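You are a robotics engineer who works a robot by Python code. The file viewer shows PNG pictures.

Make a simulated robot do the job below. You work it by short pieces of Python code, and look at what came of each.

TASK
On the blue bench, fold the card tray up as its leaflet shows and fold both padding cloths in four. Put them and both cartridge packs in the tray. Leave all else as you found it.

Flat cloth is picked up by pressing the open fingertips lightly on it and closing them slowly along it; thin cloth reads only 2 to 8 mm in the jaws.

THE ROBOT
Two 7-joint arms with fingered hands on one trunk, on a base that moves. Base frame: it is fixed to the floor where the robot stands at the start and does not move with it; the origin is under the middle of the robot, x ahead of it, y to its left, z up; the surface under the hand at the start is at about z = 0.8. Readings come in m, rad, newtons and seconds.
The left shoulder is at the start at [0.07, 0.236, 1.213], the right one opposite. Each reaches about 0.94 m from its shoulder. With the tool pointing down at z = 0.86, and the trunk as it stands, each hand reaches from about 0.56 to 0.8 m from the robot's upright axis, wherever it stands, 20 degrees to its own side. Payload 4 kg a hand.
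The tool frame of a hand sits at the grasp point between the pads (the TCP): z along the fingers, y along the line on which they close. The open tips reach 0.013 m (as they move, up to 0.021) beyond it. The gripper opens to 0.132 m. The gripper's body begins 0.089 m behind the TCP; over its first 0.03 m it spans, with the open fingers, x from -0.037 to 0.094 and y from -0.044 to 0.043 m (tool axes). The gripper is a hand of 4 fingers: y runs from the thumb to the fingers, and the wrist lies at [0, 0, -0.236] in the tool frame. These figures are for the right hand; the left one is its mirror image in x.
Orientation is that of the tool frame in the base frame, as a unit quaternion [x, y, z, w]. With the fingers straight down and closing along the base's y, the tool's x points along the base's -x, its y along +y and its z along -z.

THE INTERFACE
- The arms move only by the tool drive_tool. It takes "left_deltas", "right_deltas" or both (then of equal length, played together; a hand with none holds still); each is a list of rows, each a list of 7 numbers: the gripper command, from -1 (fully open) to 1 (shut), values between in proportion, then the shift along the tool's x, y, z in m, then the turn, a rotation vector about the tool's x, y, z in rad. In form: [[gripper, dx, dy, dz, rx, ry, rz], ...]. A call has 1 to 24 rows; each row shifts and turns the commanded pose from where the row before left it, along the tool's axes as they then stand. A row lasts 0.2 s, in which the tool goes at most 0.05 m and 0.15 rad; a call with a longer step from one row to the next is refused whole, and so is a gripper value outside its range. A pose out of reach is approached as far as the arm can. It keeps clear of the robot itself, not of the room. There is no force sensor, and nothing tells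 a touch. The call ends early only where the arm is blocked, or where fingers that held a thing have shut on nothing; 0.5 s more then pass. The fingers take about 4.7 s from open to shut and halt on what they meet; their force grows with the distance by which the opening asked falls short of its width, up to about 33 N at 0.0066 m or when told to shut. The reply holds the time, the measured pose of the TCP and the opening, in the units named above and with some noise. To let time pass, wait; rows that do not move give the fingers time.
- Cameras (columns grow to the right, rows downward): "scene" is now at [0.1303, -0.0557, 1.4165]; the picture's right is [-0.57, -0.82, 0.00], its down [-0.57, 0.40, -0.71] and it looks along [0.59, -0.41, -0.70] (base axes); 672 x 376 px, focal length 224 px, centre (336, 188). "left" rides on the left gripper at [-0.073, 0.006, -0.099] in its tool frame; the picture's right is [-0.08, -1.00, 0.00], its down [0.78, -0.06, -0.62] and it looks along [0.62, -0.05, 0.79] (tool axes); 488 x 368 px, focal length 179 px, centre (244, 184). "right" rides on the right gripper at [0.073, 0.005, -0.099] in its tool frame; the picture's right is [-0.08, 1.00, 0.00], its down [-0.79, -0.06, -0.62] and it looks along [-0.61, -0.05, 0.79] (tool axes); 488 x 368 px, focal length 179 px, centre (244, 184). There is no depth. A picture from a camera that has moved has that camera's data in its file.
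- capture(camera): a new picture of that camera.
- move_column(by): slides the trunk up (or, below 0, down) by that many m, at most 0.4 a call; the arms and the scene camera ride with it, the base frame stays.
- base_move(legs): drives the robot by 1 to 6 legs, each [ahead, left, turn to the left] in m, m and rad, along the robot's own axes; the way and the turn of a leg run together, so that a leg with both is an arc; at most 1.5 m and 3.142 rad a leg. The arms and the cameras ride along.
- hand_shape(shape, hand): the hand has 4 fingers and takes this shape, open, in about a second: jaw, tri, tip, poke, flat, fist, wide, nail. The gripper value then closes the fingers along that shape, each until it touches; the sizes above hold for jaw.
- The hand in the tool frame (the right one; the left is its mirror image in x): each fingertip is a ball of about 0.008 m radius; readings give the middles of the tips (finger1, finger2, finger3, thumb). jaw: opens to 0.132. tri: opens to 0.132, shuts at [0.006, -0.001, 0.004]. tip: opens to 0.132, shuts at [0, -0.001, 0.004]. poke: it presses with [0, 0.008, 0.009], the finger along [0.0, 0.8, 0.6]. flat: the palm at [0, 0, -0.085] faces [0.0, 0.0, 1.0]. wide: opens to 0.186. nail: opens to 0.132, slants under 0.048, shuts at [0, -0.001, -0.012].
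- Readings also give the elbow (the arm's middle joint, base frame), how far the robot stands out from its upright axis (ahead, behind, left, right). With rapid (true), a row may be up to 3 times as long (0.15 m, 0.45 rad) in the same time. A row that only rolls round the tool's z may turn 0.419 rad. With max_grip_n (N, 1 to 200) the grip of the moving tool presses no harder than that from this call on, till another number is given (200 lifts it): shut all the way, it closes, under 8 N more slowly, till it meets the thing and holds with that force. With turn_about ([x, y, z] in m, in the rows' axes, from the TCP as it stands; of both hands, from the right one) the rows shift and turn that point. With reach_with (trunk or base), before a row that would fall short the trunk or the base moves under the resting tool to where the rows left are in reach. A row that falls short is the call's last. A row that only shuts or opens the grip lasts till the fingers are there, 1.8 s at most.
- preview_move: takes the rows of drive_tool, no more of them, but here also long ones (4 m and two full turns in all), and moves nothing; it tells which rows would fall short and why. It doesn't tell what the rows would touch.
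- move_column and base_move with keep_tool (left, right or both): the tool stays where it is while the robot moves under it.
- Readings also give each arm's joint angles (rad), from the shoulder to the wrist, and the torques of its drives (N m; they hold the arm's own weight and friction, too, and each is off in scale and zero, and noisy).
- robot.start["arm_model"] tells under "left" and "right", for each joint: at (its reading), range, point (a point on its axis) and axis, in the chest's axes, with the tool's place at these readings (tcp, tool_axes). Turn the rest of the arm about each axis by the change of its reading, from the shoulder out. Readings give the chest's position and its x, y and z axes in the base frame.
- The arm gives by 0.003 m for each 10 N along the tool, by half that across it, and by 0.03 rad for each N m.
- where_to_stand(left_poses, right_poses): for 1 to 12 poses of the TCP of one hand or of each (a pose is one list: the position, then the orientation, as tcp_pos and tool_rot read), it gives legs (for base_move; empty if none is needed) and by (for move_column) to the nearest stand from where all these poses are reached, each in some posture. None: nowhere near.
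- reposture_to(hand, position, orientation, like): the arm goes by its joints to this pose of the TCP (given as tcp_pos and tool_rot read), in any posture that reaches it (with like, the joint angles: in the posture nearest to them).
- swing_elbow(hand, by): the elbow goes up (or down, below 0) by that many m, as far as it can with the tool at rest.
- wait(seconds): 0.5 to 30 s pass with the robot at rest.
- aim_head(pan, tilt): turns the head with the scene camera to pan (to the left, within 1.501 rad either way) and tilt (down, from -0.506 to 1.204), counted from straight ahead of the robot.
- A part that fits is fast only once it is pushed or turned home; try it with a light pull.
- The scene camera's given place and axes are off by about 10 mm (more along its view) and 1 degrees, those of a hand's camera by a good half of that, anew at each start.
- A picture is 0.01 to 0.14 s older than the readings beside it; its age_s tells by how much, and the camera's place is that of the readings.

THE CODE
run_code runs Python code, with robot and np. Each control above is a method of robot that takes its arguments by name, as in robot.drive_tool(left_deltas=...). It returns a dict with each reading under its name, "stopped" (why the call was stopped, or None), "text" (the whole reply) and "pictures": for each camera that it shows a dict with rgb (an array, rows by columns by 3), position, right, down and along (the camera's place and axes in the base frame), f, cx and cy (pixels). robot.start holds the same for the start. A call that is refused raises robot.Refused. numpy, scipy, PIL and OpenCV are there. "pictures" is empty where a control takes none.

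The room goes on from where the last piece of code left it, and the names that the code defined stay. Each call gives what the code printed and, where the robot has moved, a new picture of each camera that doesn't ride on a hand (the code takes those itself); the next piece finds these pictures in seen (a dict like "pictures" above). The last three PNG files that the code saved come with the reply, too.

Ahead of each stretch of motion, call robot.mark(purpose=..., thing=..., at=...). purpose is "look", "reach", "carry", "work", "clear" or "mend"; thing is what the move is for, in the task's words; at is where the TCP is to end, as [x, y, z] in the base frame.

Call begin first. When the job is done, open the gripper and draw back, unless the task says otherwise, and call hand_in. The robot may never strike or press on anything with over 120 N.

Request:
begin()

```text
The code runs in /workdir/runs/start0.
time: 0.0
left_tcp_pos: [0.4809, -0.0805, 0.9686]
left_tool_rot: [0.0, 1.0, -0.003, 0.003]
left_gripper_width: 0.1318
left_shape: jaw
left_fingertips: [[-0.0237, 0.0743, 0.0057], [-0.0004, 0.0735, 0.005], [0.0225, 0.0739, 0.0048], [-0.0003, -0.0757, 0.004]]
left_joint angles: [2.026, -0.042, -1.918, 1.583, -1.189, 0.443, -1.508]
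left_joint torques: [14.48, 5.85, 3.68, -0.85, -0.09, -0.16, -0.03]
left_elbow: [0.3849, 0.191, 1.3551]
right_tcp_pos: [0.3774, -0.424, 1.0293]
right_tool_rot: [-0.003, 1.0, -0.001, -0.002]
right_gripper_width: 0.1318
right_shape: jaw
right_fingertips: [[0.0236, 0.0745, 0.005], [-0.0007, 0.0735, 0.0045], [-0.0239, 0.0747, 0.0049], [0.0002, -0.0751, 0.0044]]
right_joint angles: [-0.028, 2.213, 0.04, 2.21, -1.159, 0.503, 0.761]
right_joint torques: [9.25, 13.86, 6.33, -4.86, -0.19, 0.1, -0.05]
right_elbow: [0.1072, -0.5129, 1.421]
trunk travel left (down, up): [-0.692, 0.248]
robot x, y, heading: [0.0011, -0.0023, -0.004]
stands out: [0.58, 0.29, 0.3, 0.6]
chest position: [0.0036, -0.0022, 1.2125]
chest axes: [[1.0, 0.0, -0.0029], [0.0, 1.0, 0.0019], [0.0029, -0.0019, 1.0]]
head pan, tilt: [-0.609, 0.771]
at 0 s; pictures: scene
```

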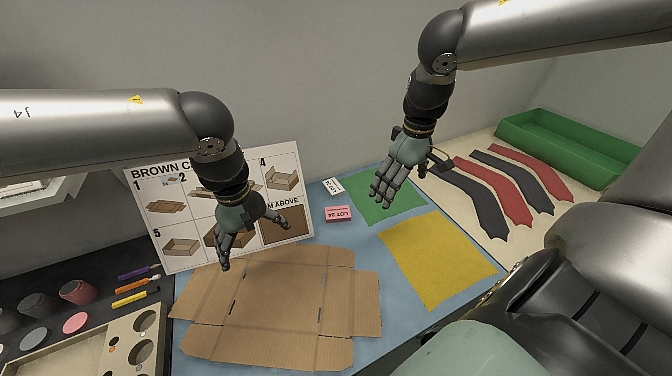

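```python
from PIL import Image
import numpy as np, cv2, json
print(robot.start.keys())
print(robot.start['text'])
print(robot.start['arm_model'])
pics={}
for c in ['scene','left','right']:
    r=robot.capture(camera=c)
    p=r['pictures'][c]
    pics[c]=p
    print(c,{k:v for k,v in p.items() if k!='rgb'})
    im=Image.fromarray(p['rgb']); 
    im=im.resize((im.width*3 if c!='scene' else im.width*3, im.height*3),Image.LANCZOS)
    im.save(f'{c}0.png')
```

```text
dict_keys(['stopped', 'text', 'time', 'left_tcp_pos', 'left_tool_rot', 'left_gripper_width', 'left_shape', 'left_fingertips', 'left_joint angles', 'left_joint torques', 'left_elbow', 'right_tcp_pos', 'right_tool_rot', 'right_gripper_width', 'right_shape', 'right_fingertips', 'right_joint angles', 'right_joint torques', 'right_elbow', 'trunk travel left (down, up)', 'robot x, y, heading', 'stands out', 'chest position', 'chest axes', 'head pan, tilt', 'pictures', 'arm_model'])
time: 0.0
left_tcp_pos: [0.4809, -0.0805, 0.9686]
left_tool_rot: [0.0, 1.0, -0.003, 0.003]
left_gripper_width: 0.1318
left_shape: jaw
left_fingertips: [[-0.0237, 0.0743, 0.0057], [-0.0004, 0.0735, 0.005], [0.0225, 0.0739, 0.0048], [-0.0003, -0.0757, 0.004]]
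left_joint angles: [2.026, -0.042, -1.918, 1.583, -1.189, 0.443, -1.508]
left_joint torques: [14.48, 5.85, 3.68, -0.85, -0.09, -0.16, -0.03]
left_elbow: [0.3849, 0.191, 1.3551]
right_tcp_pos: [0.3774, -0.424, 1.0293]
right_tool_rot: [-0.003, 1.0, -0.001, -0.002]
right_gripper_width: 0.1318
right_shape: jaw
right_fingertips: [[0.0236, 0.0745, 0.005], [-0.0007, 0.0735, 0.0045], [-0.0239, 0.0747, 0.0049], [0.0002, -0.0751, 0.0044]]
right_joint angles: [-0.028, 2.213, 0.04, 2.21, -1.159, 0.503, 0.761]
right_joint torques: [9.25, 13.86, 6.33, -4.86, -0.19, 0.1, -0.05]
right_elbow: [0.1072, -0.5129, 1.421]
trunk travel left (down, up): [-0.692, 0.248]
robot x, y, heading: [0.0011, -0.0023, -0.004]
stands out: [0.58, 0.29, 0.3, 0.6]
chest position: [0.0036, -0.0022, 1.2125]
chest axes: [[1.0, 0.0, -0.0029], [0.0, 1.0, 0.0019], [0.0029, -0.0019, 1.0]]
head pan, tilt: [-0.609, 0.771]
{'left': {'at': [2.02703, -0.04241, -1.91724, 1.58284, -1.1877, 0.44296, -1.50727], 'range': [[-1.15192, 2.96706], [-0.40143, 2.56563], [-2.56563, 2.56563], [0.03491, 2.51327], [-1.46608, 1.46608], [-2.00713, 2.00713], [-3.00197, 3.00197]], 'point': [[0.0664, 0.1646, 0.0002], [0.0664, 0.2378, 0.0], [0.1598, 0.2335, 0.0462], [0.3812, 0.1939, 0.1438], [0.4384, -0.0711, 0.0663], [0.4728, -0.0741, -0.0042], [0.4733, -0.0747, -0.0592]], 'axis': [[0.0, -1.0, 0.0019], [-0.4431, 0.0017, 0.8965], [-0.8957, 0.0416, -0.4428], [0.4297, 0.3377, -0.8374], [-0.897, 0.0529, -0.4389], [0.0642, 0.9979, -0.0109], [-0.0107, 0.0116, 0.9999]], 'slides': [False, False, False, False, False, False, False], 'tcp': [0.4753, -0.0768, -0.2405], 'tool_axes': [[-0.9999, 0.0006, -0.0107], [0.0007, 0.9999, -0.0116], [0.0107, -0.0116, -0.9999]]}, 'right': {'at': [-0.0281, 2.21308, 0.03944, 2.20941, -1.15855, 0.50196, 0.76009], 'range':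 [[-1.15192, 2.96706], [-0.40143, 2.56563], [-2.56563, 2.56563], [0.03491, 2.51327], [-1.46608, 1.46608], [-2.00713, 2.00713], [-3.00197, 3.00197]], 'point': [[0.0664, -0.1599, 0.0008], [0.0664, -0.2332, 0.0009], [0.068, -0.3165, 0.0635], [0.1031, -0.5102, 0.2097], [0.3445, -0.391, 0.1261], [0.3709, -0.4186, 0.0575], [0.371, -0.4189, 0.0025]], 'axis': [[0.0, -1.0, 0.0019], [-0.9997, 0.0001, 0.0252], [0.0151, -0.7995, 0.6004], [-0.0193, 0.6002, 0.7996], [0.6081, -0.6278, 0.4859], [0.7194, 0.6946, -0.0028], [0.0018, -0.0059, -1.0]], 'slides': [False, False, False, False, False, False, False], 'tcp': [0.3713, -0.42, -0.1788], 'tool_axes': [[-1.0, -0.0077, -0.0017], [-0.0077, 1.0, -0.0059], [0.0018, -0.0059, -1.0]]}}
scene {'position': array([ 0.1303, -0.0558,  1.4165]), 'right': array([-5.719e-01, -8.203e-01,  1.000e-04]), 'down': array([-0.5738,  0.3999, -0.7147]), 'along': array([ 0.5863, -0.4088, -0.6994]), 'f': 224.0, 'cx': 336.0, 'cy': 188.0, 'age_s': 0.053}
left {'position': array([ 0.5536, -0.0741,  1.0683]), 'right': array([ 0.0772, -0.997 ,  0.0069]), 'down': array([-0.7871, -0.0567,  0.6142]), 'along': array([-0.6119, -0.0528, -0.7891]), 'f': 179.4, 'cx': 244.0, 'cy': 184.0, 'age_s': 0.03}
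right {'position': array([ 0.3047, -0.4187,  1.1276]), 'right': array([ 0.0692,  0.9976, -0.0012]), 'down': array([ 0.7885, -0.054 ,  0.6125]), 'along': array([ 0.6111, -0.0434, -0.7904]), 'f': 179.4, 'cx': 244.0, 'cy': 184.0, 'age_s': 0.037}
at 6 s; pictures: left0.png, right0.png
```

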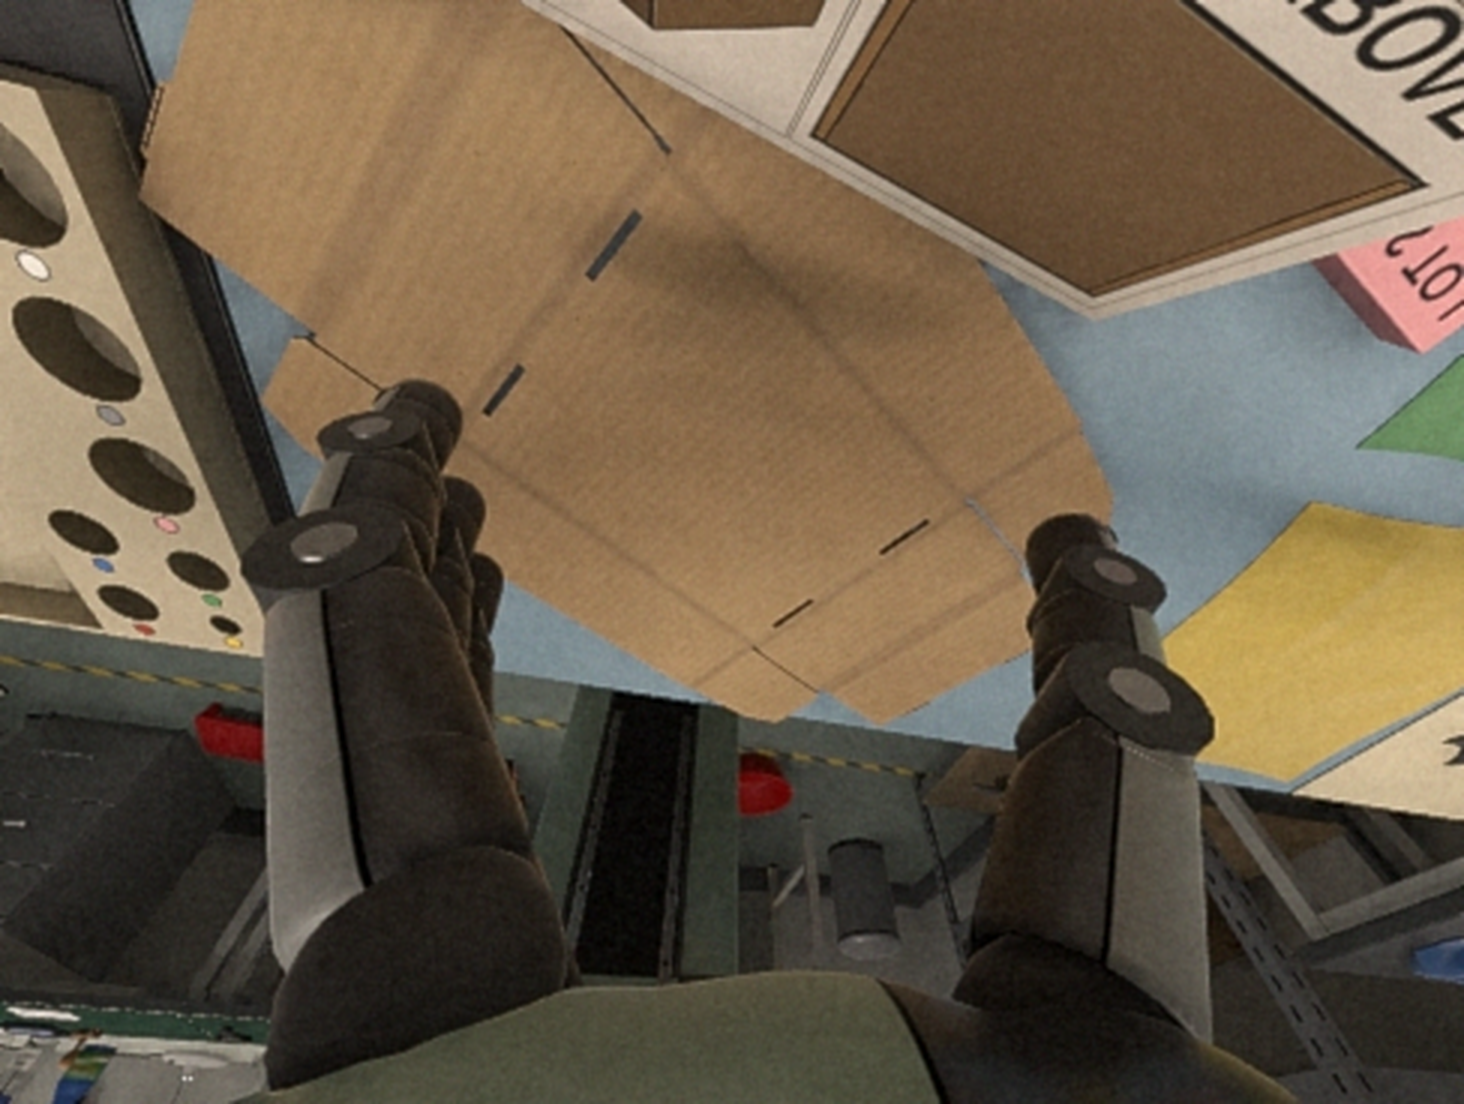

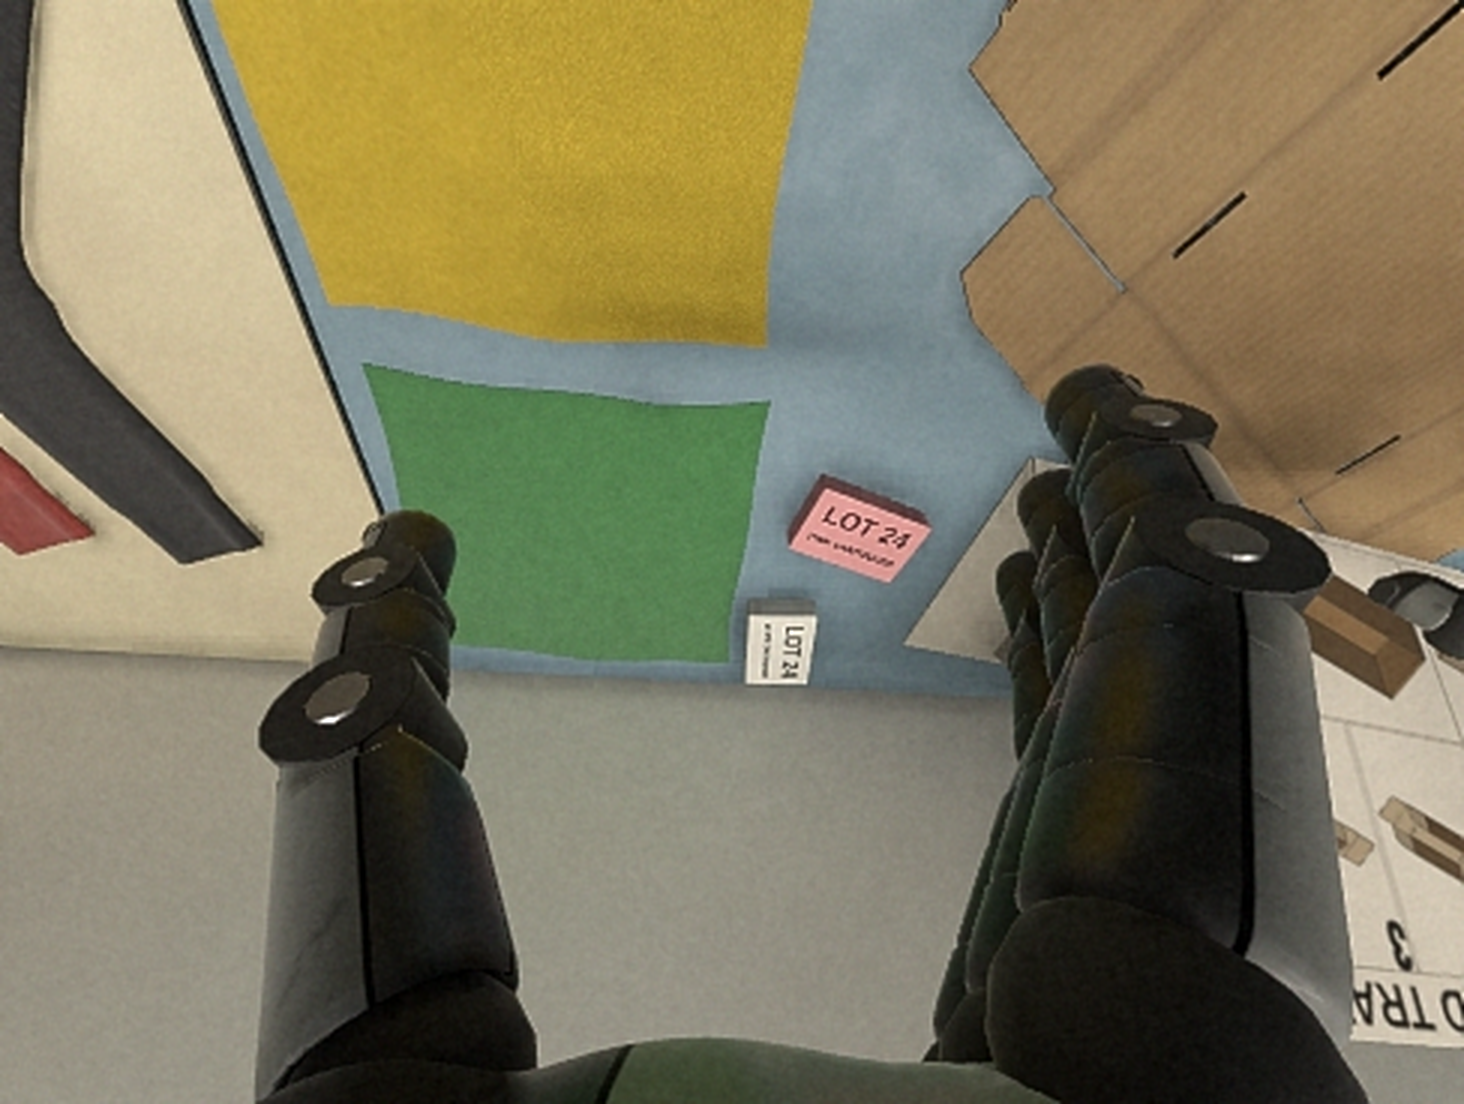

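View /workdir/runs/start0/scene0.png

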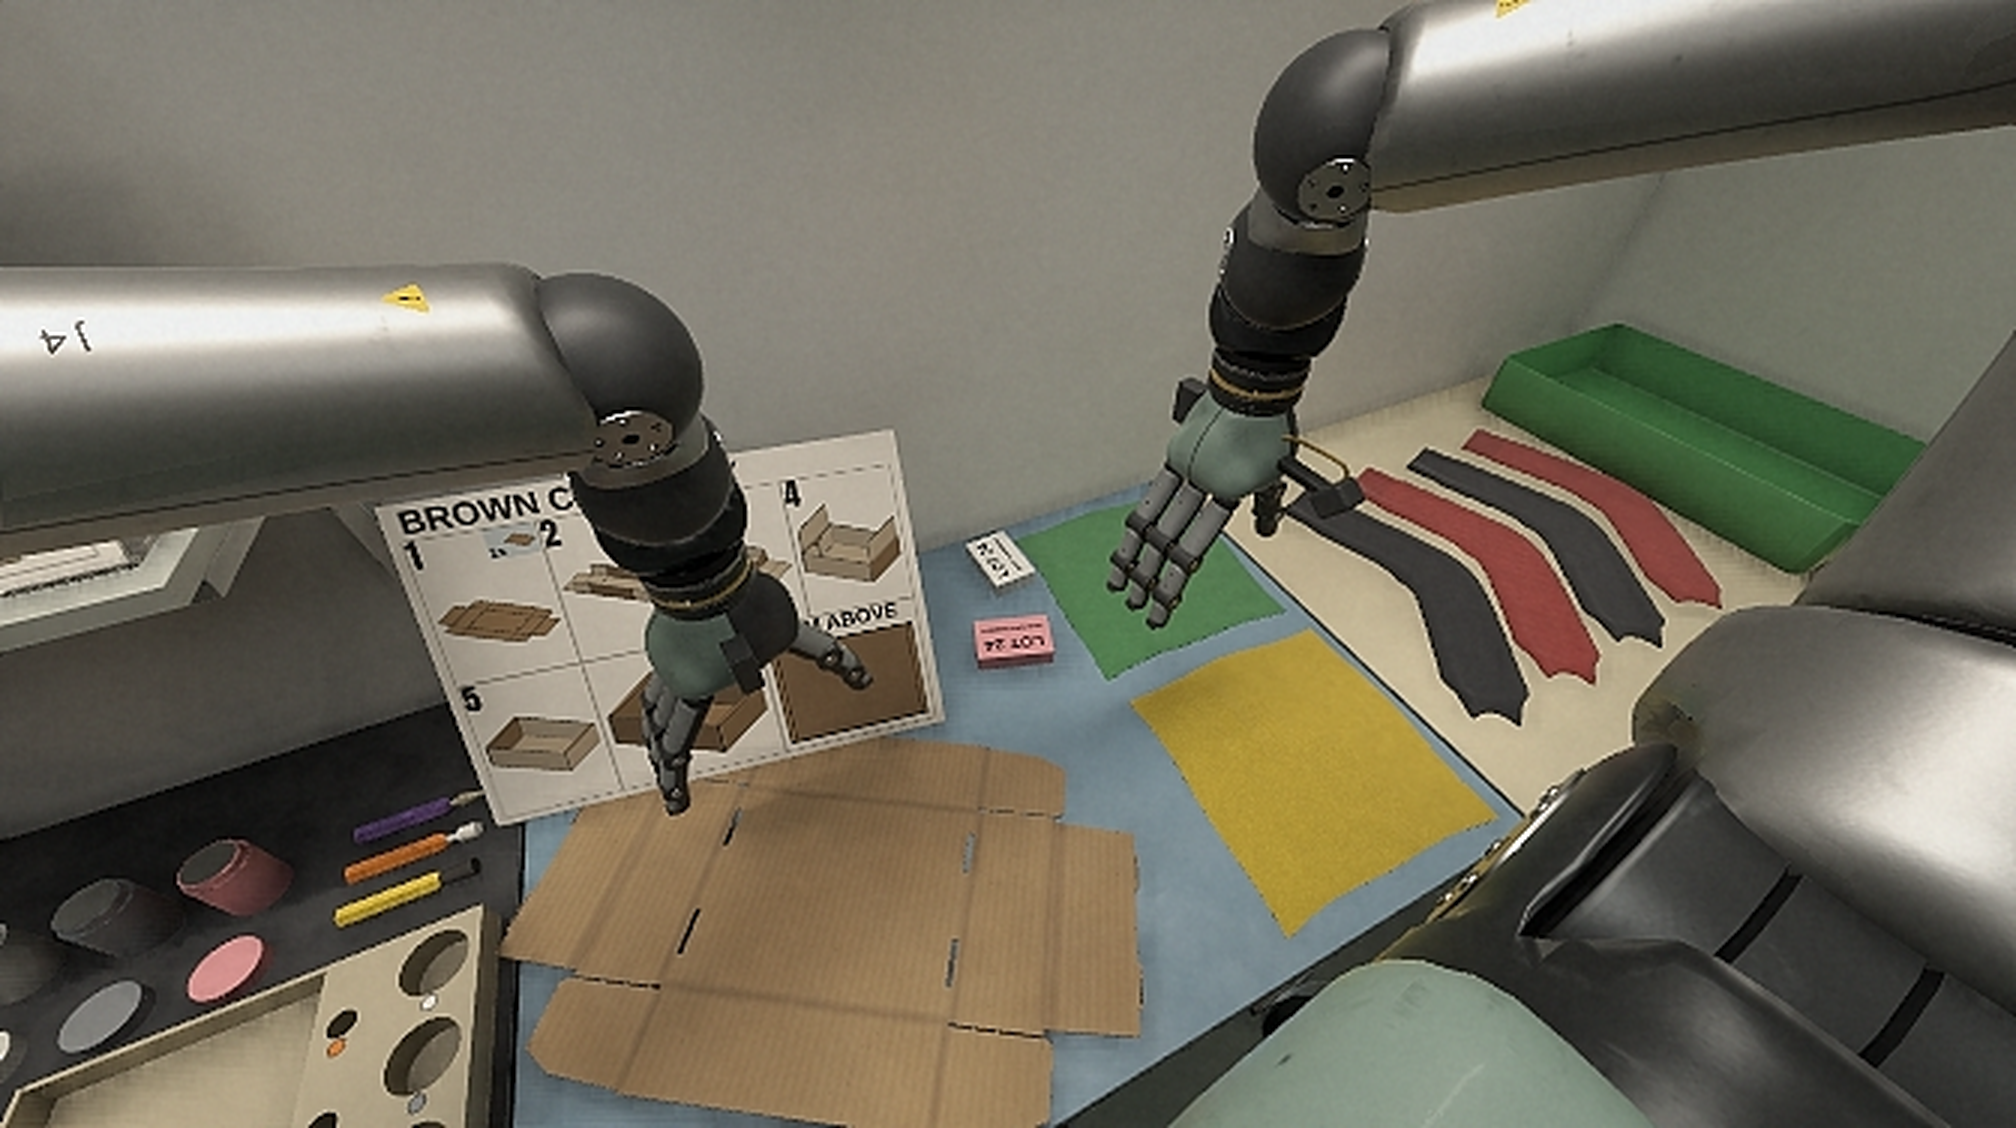

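```python
from scipy.spatial.transform import Rotation as Rot
from PIL import ImageDraw
def ray(p,u,v):
    d=np.array(p['along'])+np.array(p['right'])*(u-p['cx'])/p['f']+np.array(p['down'])*(v-p['cy'])/p['f']
    return np.array(p['position']),d/np.linalg.norm(d)
def onz(p,u,v,z):
    o,d=ray(p,u,v); return o+d*(z-o[2])/d[2]
def proj(p,X):
    X=np.asarray(X,float)-np.array(p['position'])
    zz=X@np.array(p['along'])
    return np.stack([p['cx']+p['f']*(X@np.array(p['right']))/zz,p['cy']+p['f']*(X@np.array(p['down']))/zz],-1)
def tri(obs):
    A=np.zeros((3,3));b=np.zeros(3)
    for p,u,v in obs:
        o,d=ray(p,u,v);M=np.eye(3)-np.outer(d,d);A+=M;b+=M@o
    X=np.linalg.solve(A,b)
    return X,[np.round(proj(p,X)-[u,v],1) for p,u,v in obs]
def ortho(p,z,x0=0.1,x1=0.8,y0=-0.8,y1=0.3,s=1400,grid=0.05,name=None):
    H=int((x1-x0)*s);W=int((y1-y0)*s)
    xs=x1-(np.arange(H)+.5)/s; ys=y1-(np.arange(W)+.5)/s
    X=np.stack([np.repeat(xs[:,None],W,1),np.repeat(ys[None],H,0),np.full((H,W),z)],-1)
    uv=proj(p,X).astype(np.float32)
    zz=(X-np.array(p['position']))@np.array(p['along'])
    uv[zz<0.01]=-10
    im=cv2.remap(p['rgb'],uv[...,0]-.5,uv[...,1]-.5,cv2.INTER_CUBIC)
    im=Image.fromarray(im);d=ImageDraw.Draw(im,'RGBA')
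    if grid:
        for x in np.arange(np.ceil(x0/grid)*grid,x1,grid):
            r=(x1-x)*s;d.line([(0,r),(W,r)],fill=(255,255,255,70));d.text((2,r),f'{x:.2f}',fill=(255,0,0,255))
        for y in np.arange(np.ceil(y0/grid)*grid,y1,grid):
            c=(y1-y)*s;d.line([(c,0),(c,H)],fill=(255,255,255,70));d.text((c,2),f'{y:.2f}',fill=(255,0,0,255))
    if name: im.save(name)
    return im
def crop(p,u0,v0,u1,v1,k=6,name='crop.png',grid=10):
    im=Image.fromarray(p['rgb']).crop((u0,v0,u1,v1)).resize(((u1-u0)*k,(v1-v0)*k),Image.BICUBIC)
    if grid:
        d=ImageDraw.Draw(im,'RGBA')
        for u in range((u0//grid+1)*grid,u1,grid):
            d.line([((u-u0)*k,0),((u-u0)*k,8)],fill=(255,0,0,255));d.text(((u-u0)*k,8),str(u),fill=(255,0,0,255))
        for v in range((v0//grid+1)*grid,v1,grid):
            d.line([(0,(v-v0)*k),(8,(v-v0)*k)],fill=(255,0,0,255));d.text((8,(v-v0)*k),str(v),fill=(255,0,0,255))
    im.save(name);return im
S,L,R=pics['scene'],pics['left'],pics['right']
print('yellow corner',tri([(S,1131/3,704/3),(L,1311/3,503/3),(R,768/3,347/3)]))
print('green corner',tri([(S,1110/3,680/3),(L,1356/3,447/3),(R,769/3,401/3)]))
print('yellow far right',tri([(S,1312/3,630/3),(R,329/3,304/3)]))
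print('yellow near right',tri([(S,1497/3,820/3),(L,1292/3,781/3)]))
print('blank ear slit',tri([(S,979/3,811/3),(L,968/3,500/3),(R,1125/3,291/3)]))
print('blank ear slit',tri([(S,949/3,1025/3),(L,755/3,648/3)]))
print('leaflet bot right',tri([(S,944/3,720/3),(L,1090/3,318/3)]))
ortho(S,0.8,name='oS.png');ortho(L,0.8,name='oL.png');ortho(R,0.8,name='oR.png');
```

```text
yellow corner (array([ 0.40404999, -0.40840564,  0.80460257]), [array([-0.4, -4.1]), array([-12.1,   2. ]), array([-2. ,  0.1])])
green corner (array([ 0.43896312, -0.40878319,  0.80423189]), [array([-0.4, -3.2]), array([-12.4,   2.9]), array([-1.9,  1. ])])
yellow far right (array([ 0.36928683, -0.69244352,  0.75024256]), [array([-1.7, -0.2]), array([-3.3, -2.2])])
yellow near right (array([ 0.10847295, -0.62188148,  0.79631999]), [array([ 0.7, -6.6]), array([-9.4, -1.8])])
blank ear slit (array([ 0.39085888, -0.21090189,  0.80393794]), [array([ 2.1, -3.7]), array([-9.3,  2.2]), array([-3. ,  2.2])])
blank ear slit (array([ 0.25747402, -0.10194261,  0.79978893]), [array([ 4.8, -4.5]), array([-6.3, -0.3])])
leaflet bot right (array([ 0.49579376, -0.23412539,  0.80595053]), [array([ 1.6, -3.3]), array([-9.7,  1.8])])
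at 6 s; pictures: oS.png, oL.png, oR.png
```

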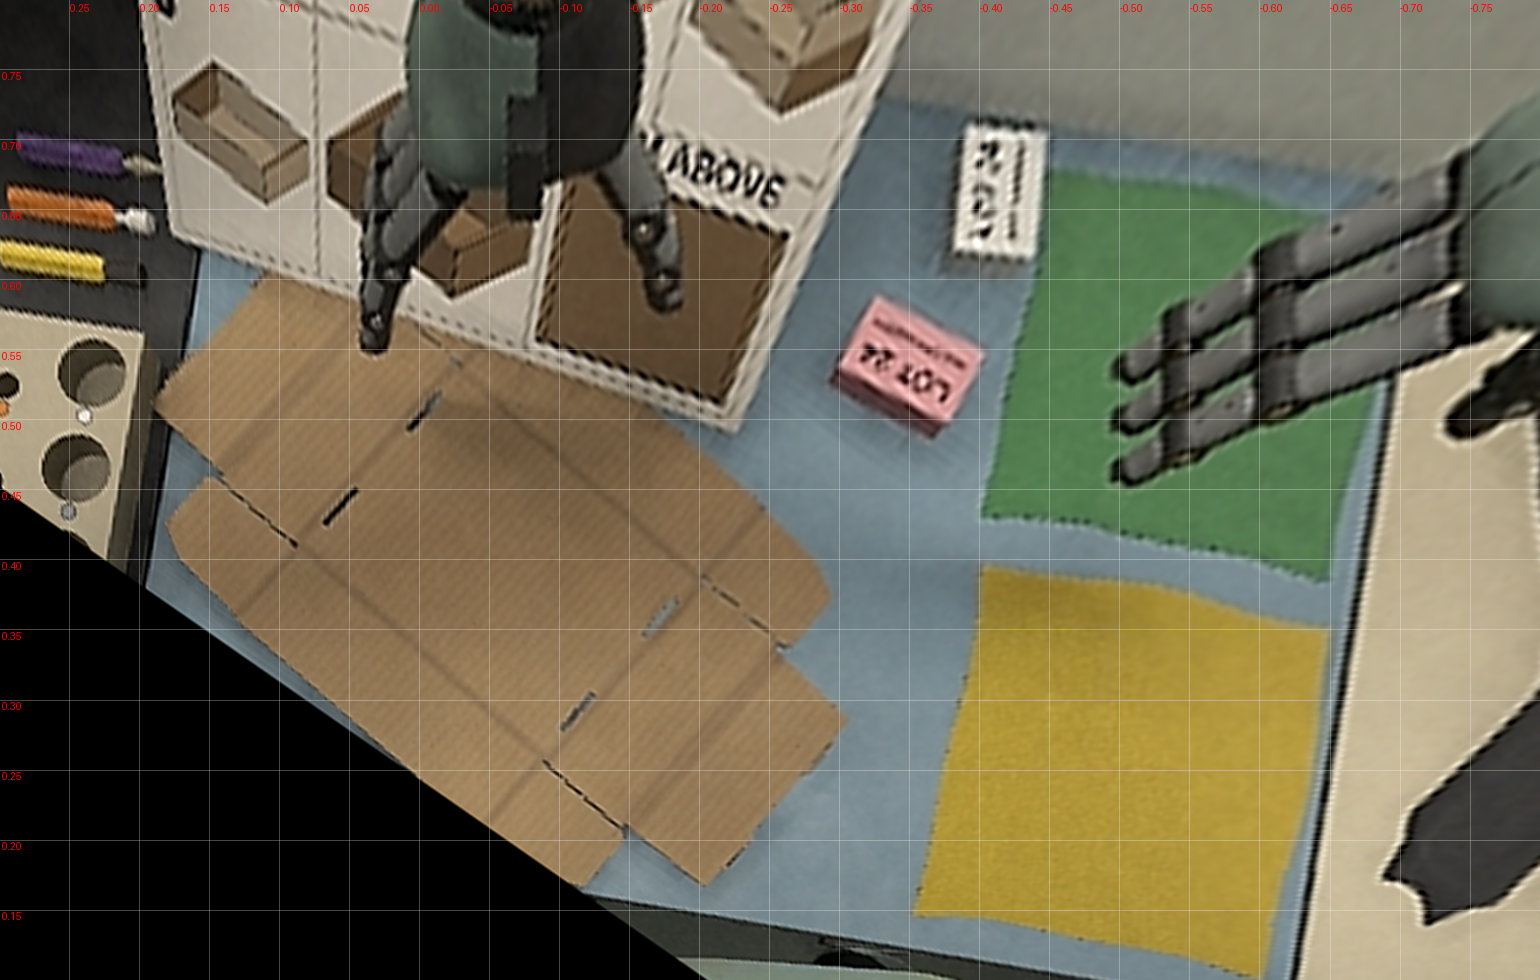

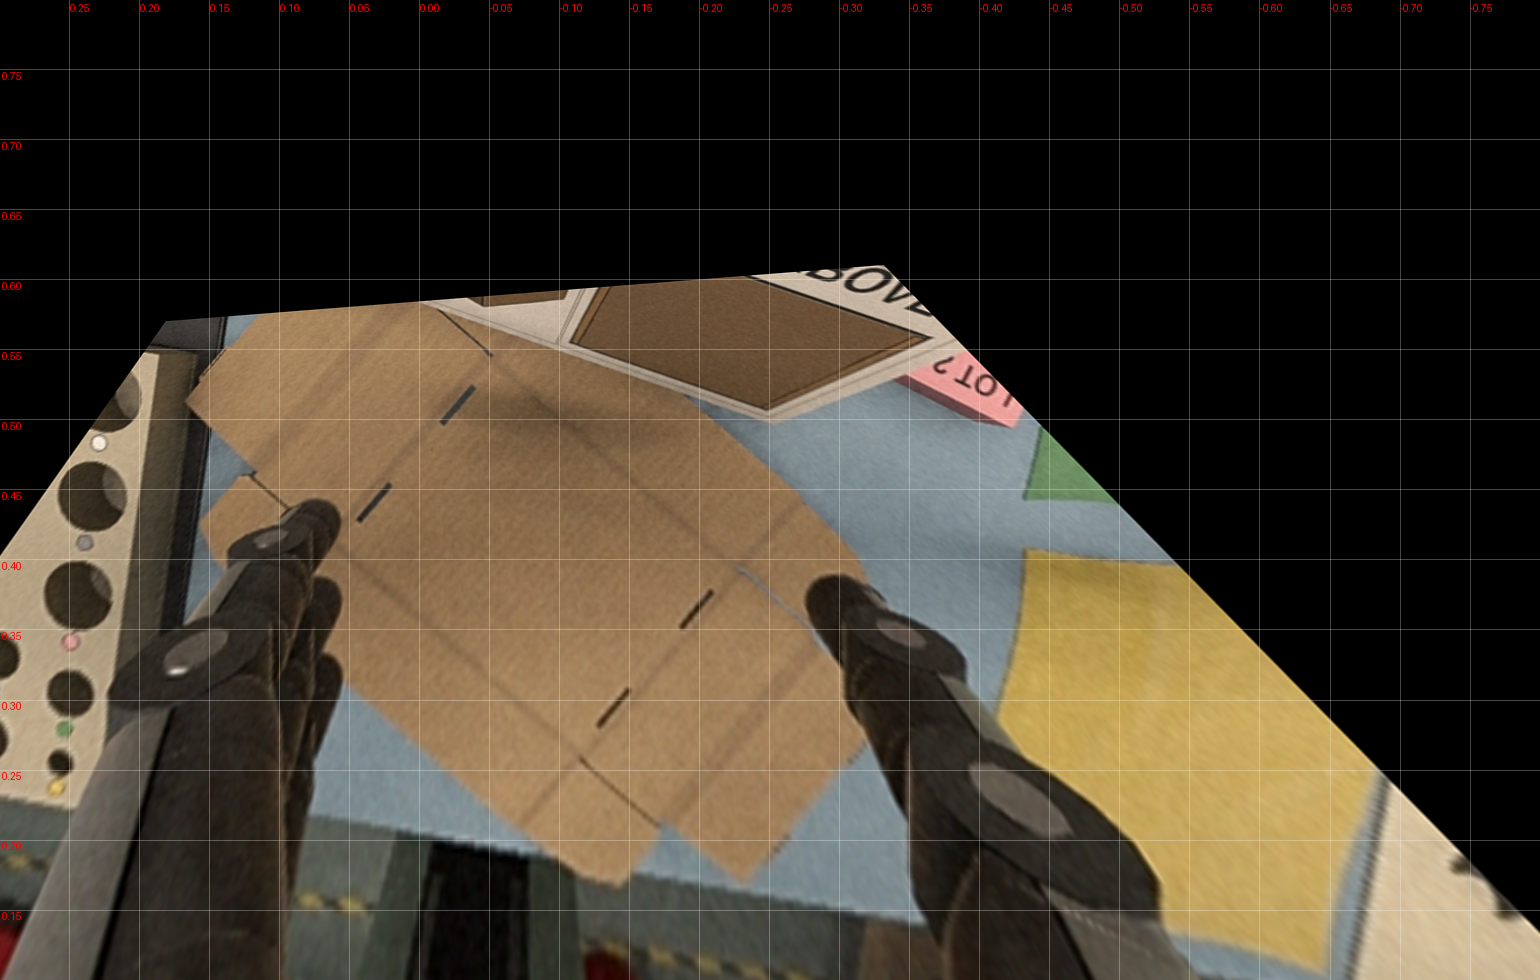

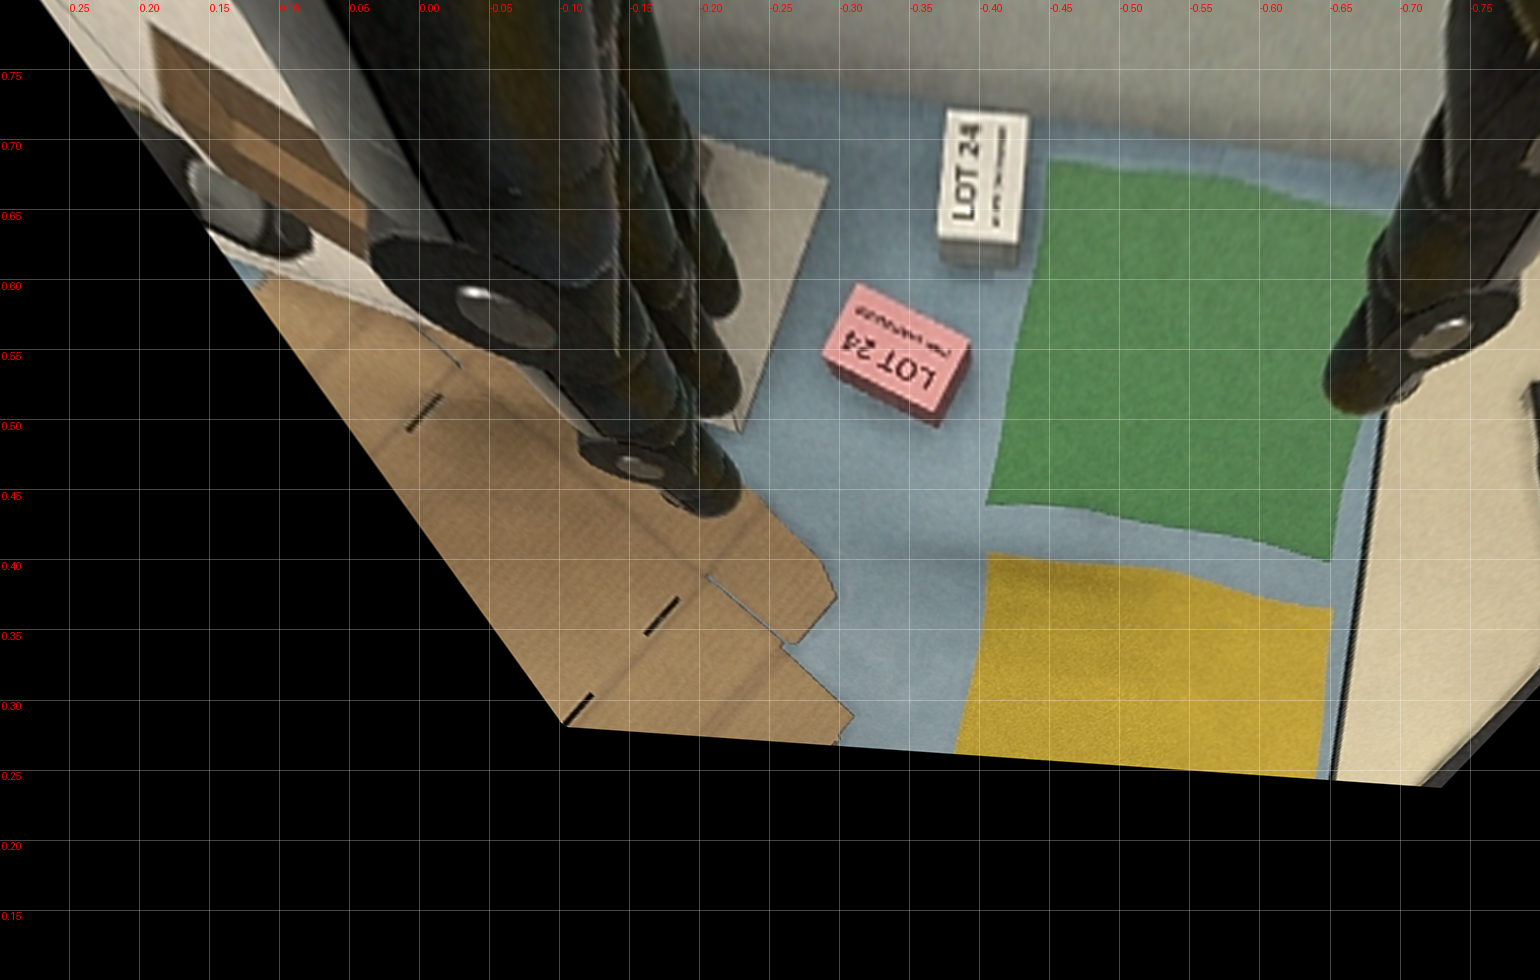

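```python
crop(S,115,130,325,285,k=7,name='c1.png')
def st():
    return robot.capture(camera='scene')
r=robot.capture(camera='left')
print(r.keys())
def tips(r,h):
    Rm=Rot.from_quat(r[h+'_tool_rot']).as_matrix()
    return np.array(r[h+'_tcp_pos'])+np.array(r[h+'_fingertips'])@Rm.T
s0=robot.start
for h,p in (('left',L),('right',R)):
    im=Image.fromarray(p['rgb']).resize((488*3,368*3),Image.BICUBIC);d=ImageDraw.Draw(im)
    for t in tips(s0,h):
        u,v=proj(p,t)*3; rr=3*0.008*p['f']/np.linalg.norm(t-p['position'])
        d.ellipse([u-rr,v-rr,u+rr,v+rr],outline=(255,0,0))
    im.save(h+'_t.png')
```

```text
dict_keys(['stopped', 'text', 'taken', 'pictures'])
at 8 s; pictures: c1.png, left_t.png, right_t.png
```

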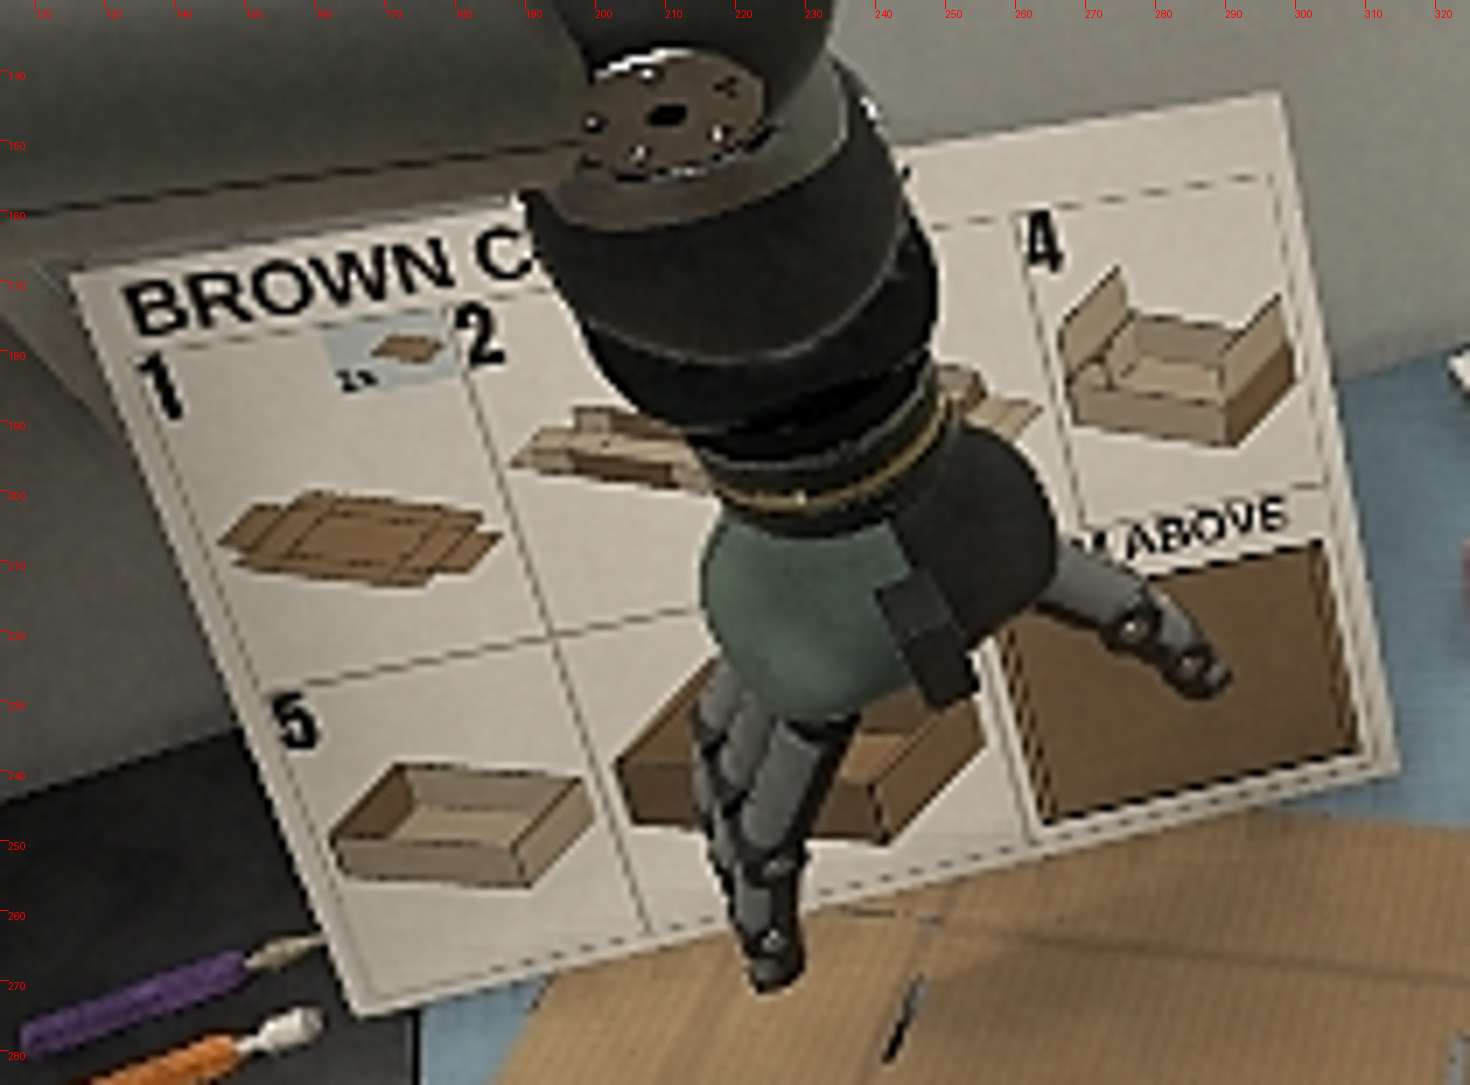

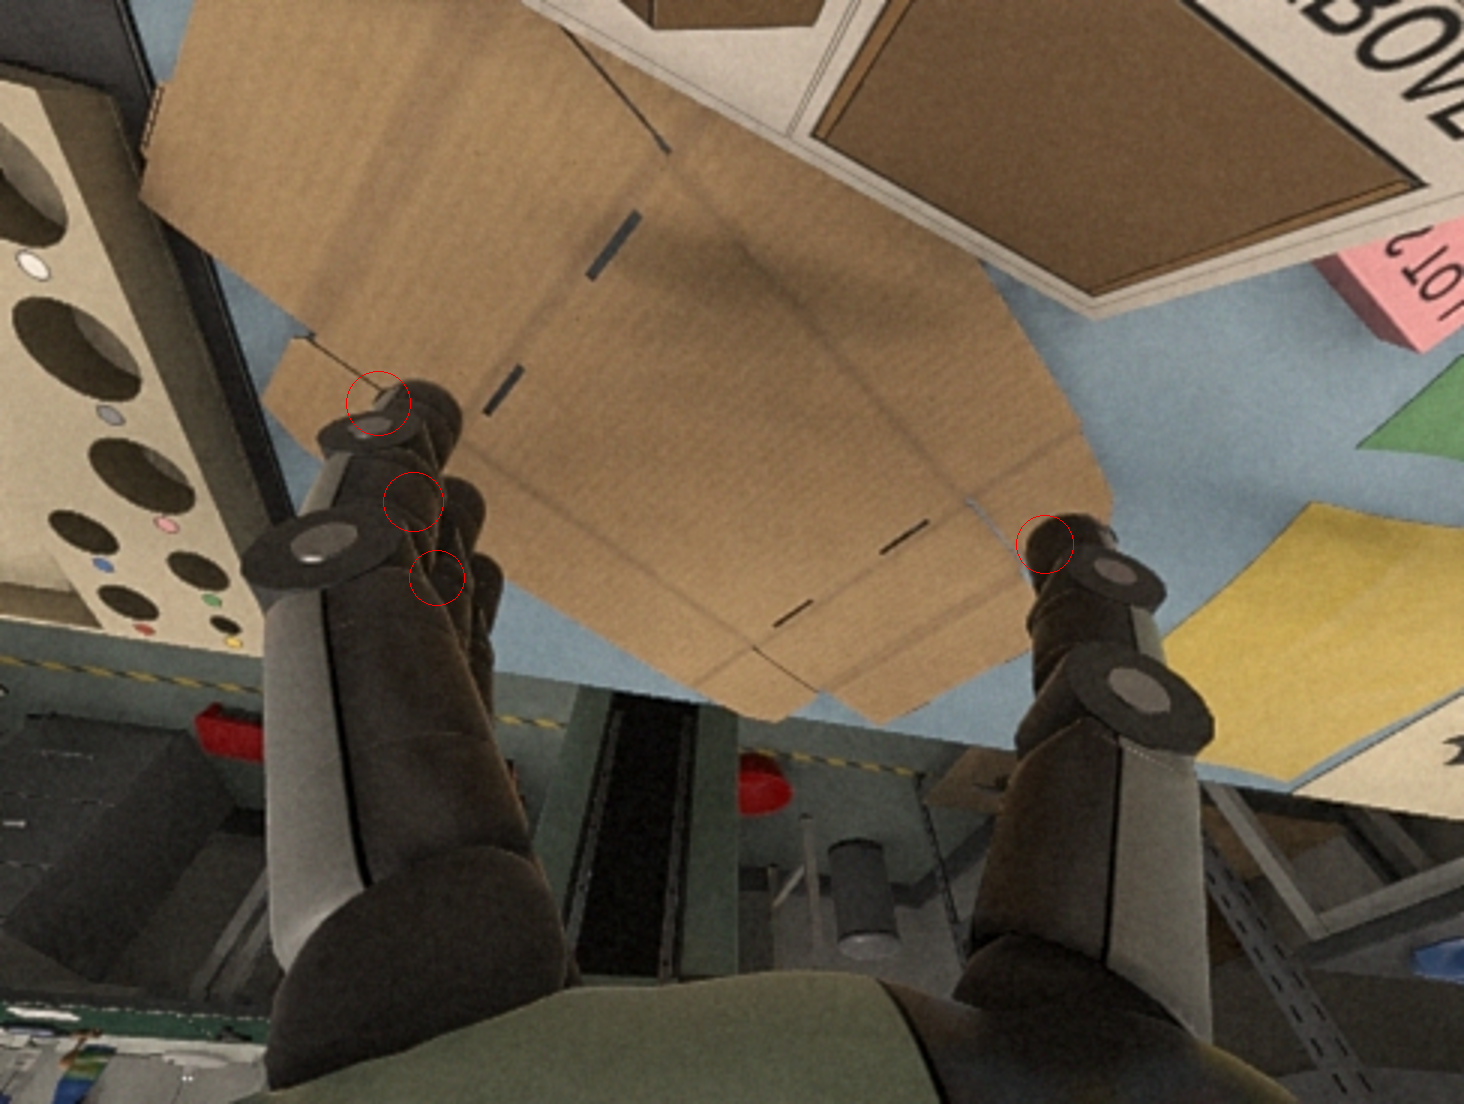

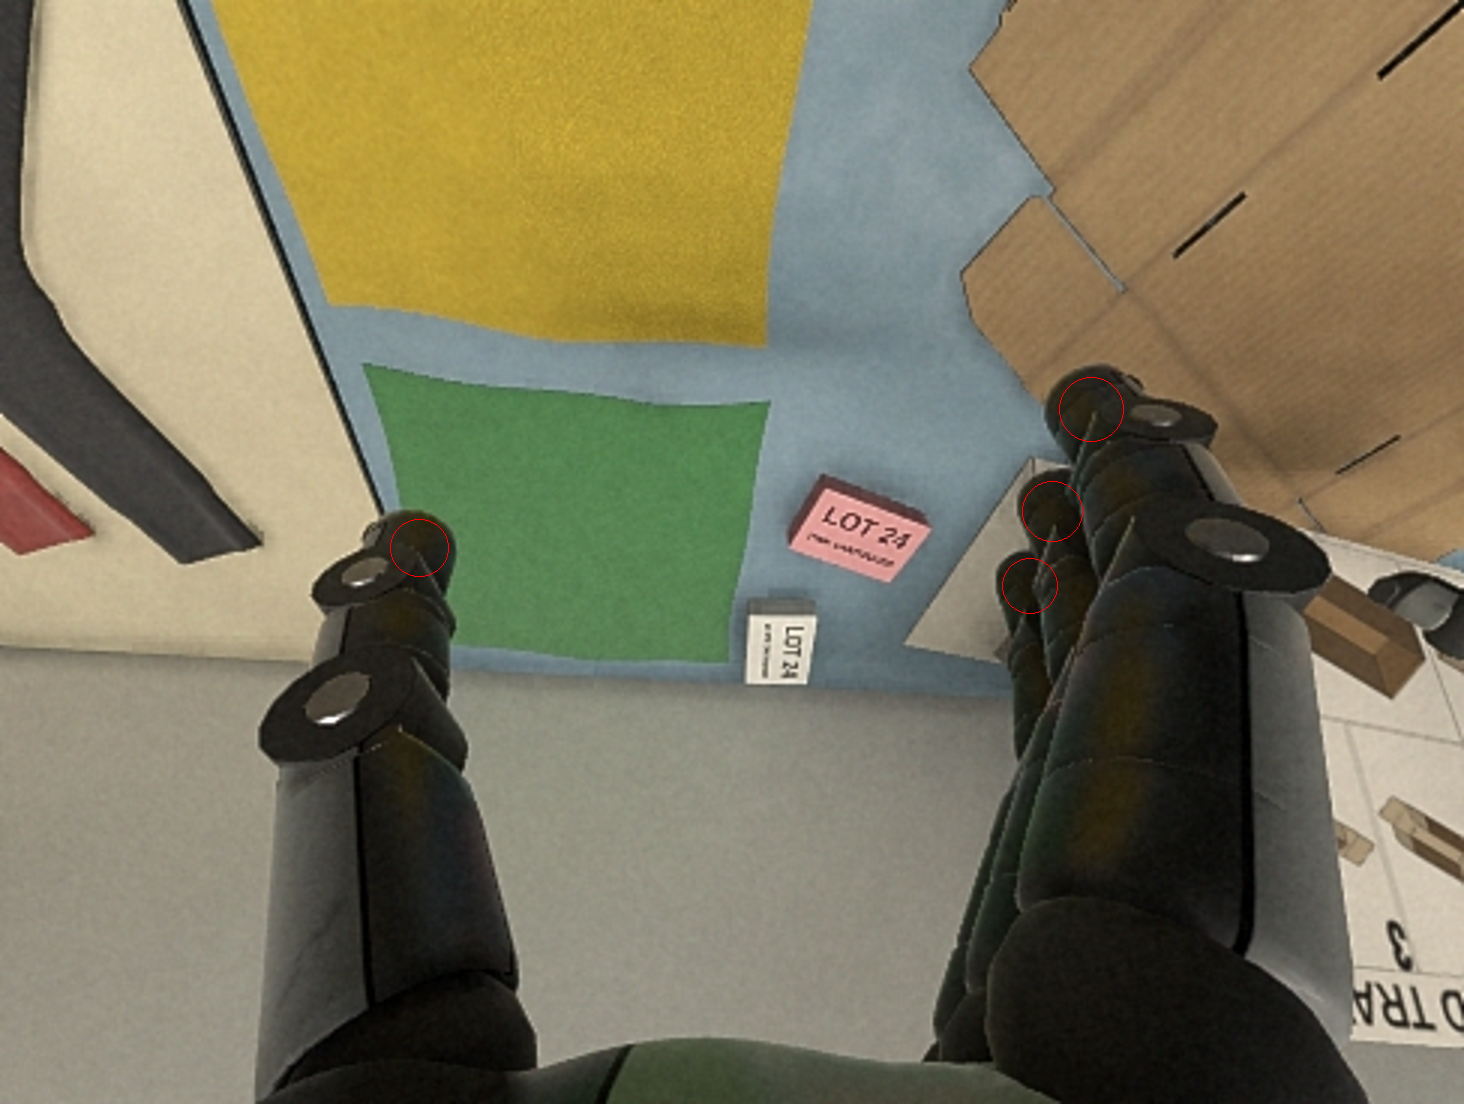

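```python
def avg(c,n=4):
    ps=[robot.capture(camera=c)['pictures'][c] for i in range(n)]
    p=dict(ps[0]); p['rgb']=np.mean([q['rgb'] for q in ps],0).round().astype(np.uint8)
    for k in ('position','right','down','along'): p[k]=np.mean([q[k] for q in ps],0)
    return p
S0=avg('scene');L0=avg('left');R0=avg('right')
robot.mark(purpose='look',thing='card tray',at=[0.4809,-0.0805,0.9686])
r=robot.aim_head(pan=-0.2,tilt=1.1)
print(r['text'])
S1=avg('scene')
print({k:v for k,v in S1.items() if k!='rgb'})
Image.fromarray(S1['rgb']).resize((672*3,376*3),Image.BICUBIC).save('s1.png')
ortho(S1,0.8,name='oS.png');
```

```text
time: 13.6
left_tcp_pos: [0.4804, -0.0805, 0.9688]
left_tool_rot: [0.0, 1.0, -0.003, 0.002]
left_gripper_width: 0.1318
left_shape: jaw
left_fingertips: [[-0.0237, 0.0743, 0.0057], [-0.0004, 0.0735, 0.005], [0.0225, 0.0739, 0.0048], [-0.0003, -0.0757, 0.004]]
left_joint angles: [2.028, -0.044, -1.916, 1.583, -1.189, 0.445, -1.506]
left_joint torques: [14.39, 5.96, 3.87, -0.84, -0.13, -0.14, -0.02]
left_elbow: [0.3851, 0.1909, 1.3562]
right_tcp_pos: [0.3769, -0.424, 1.0292]
right_tool_rot: [-0.003, 1.0, -0.001, -0.003]
right_gripper_width: 0.1318
right_shape: jaw
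right_fingertips: [[0.0236, 0.0745, 0.005], [-0.0007, 0.0735, 0.0045], [-0.0239, 0.0747, 0.0049], [0.0002, -0.0751, 0.0044]]
right_joint angles: [-0.028, 2.213, 0.038, 2.21, -1.159, 0.503, 0.759]
right_joint torques: [8.69, 13.63, 6.09, -4.34, -0.22, 0.07, -0.03]
right_elbow: [0.1072, -0.5129, 1.421]
trunk travel left (down, up): [-0.692, 0.248]
robot x, y, heading: [0.0011, -0.0023, -0.004]
stands out: [0.58, 0.29, 0.3, 0.6]
chest position: [0.0036, -0.0022, 1.2125]
chest axes: [[1.0, 0.0, -0.0029], [0.0, 1.0, 0.0019], [0.0029, -0.0019, 1.0]]
head pan, tilt: [-0.201, 1.1]
{'position': array([ 0.1226  , -0.016625,  1.3895  ]), 'right': array([-0.200125, -0.9798  , -0.0013  ]), 'down': array([-0.8747  ,  0.179275, -0.4503  ]), 'along': array([ 0.4414, -0.089 , -0.8929]), 'f': 224.0, 'cx': 336.0, 'cy': 188.0, 'age_s': 0.047}
at 14 s; pictures: scene, oS.png
```

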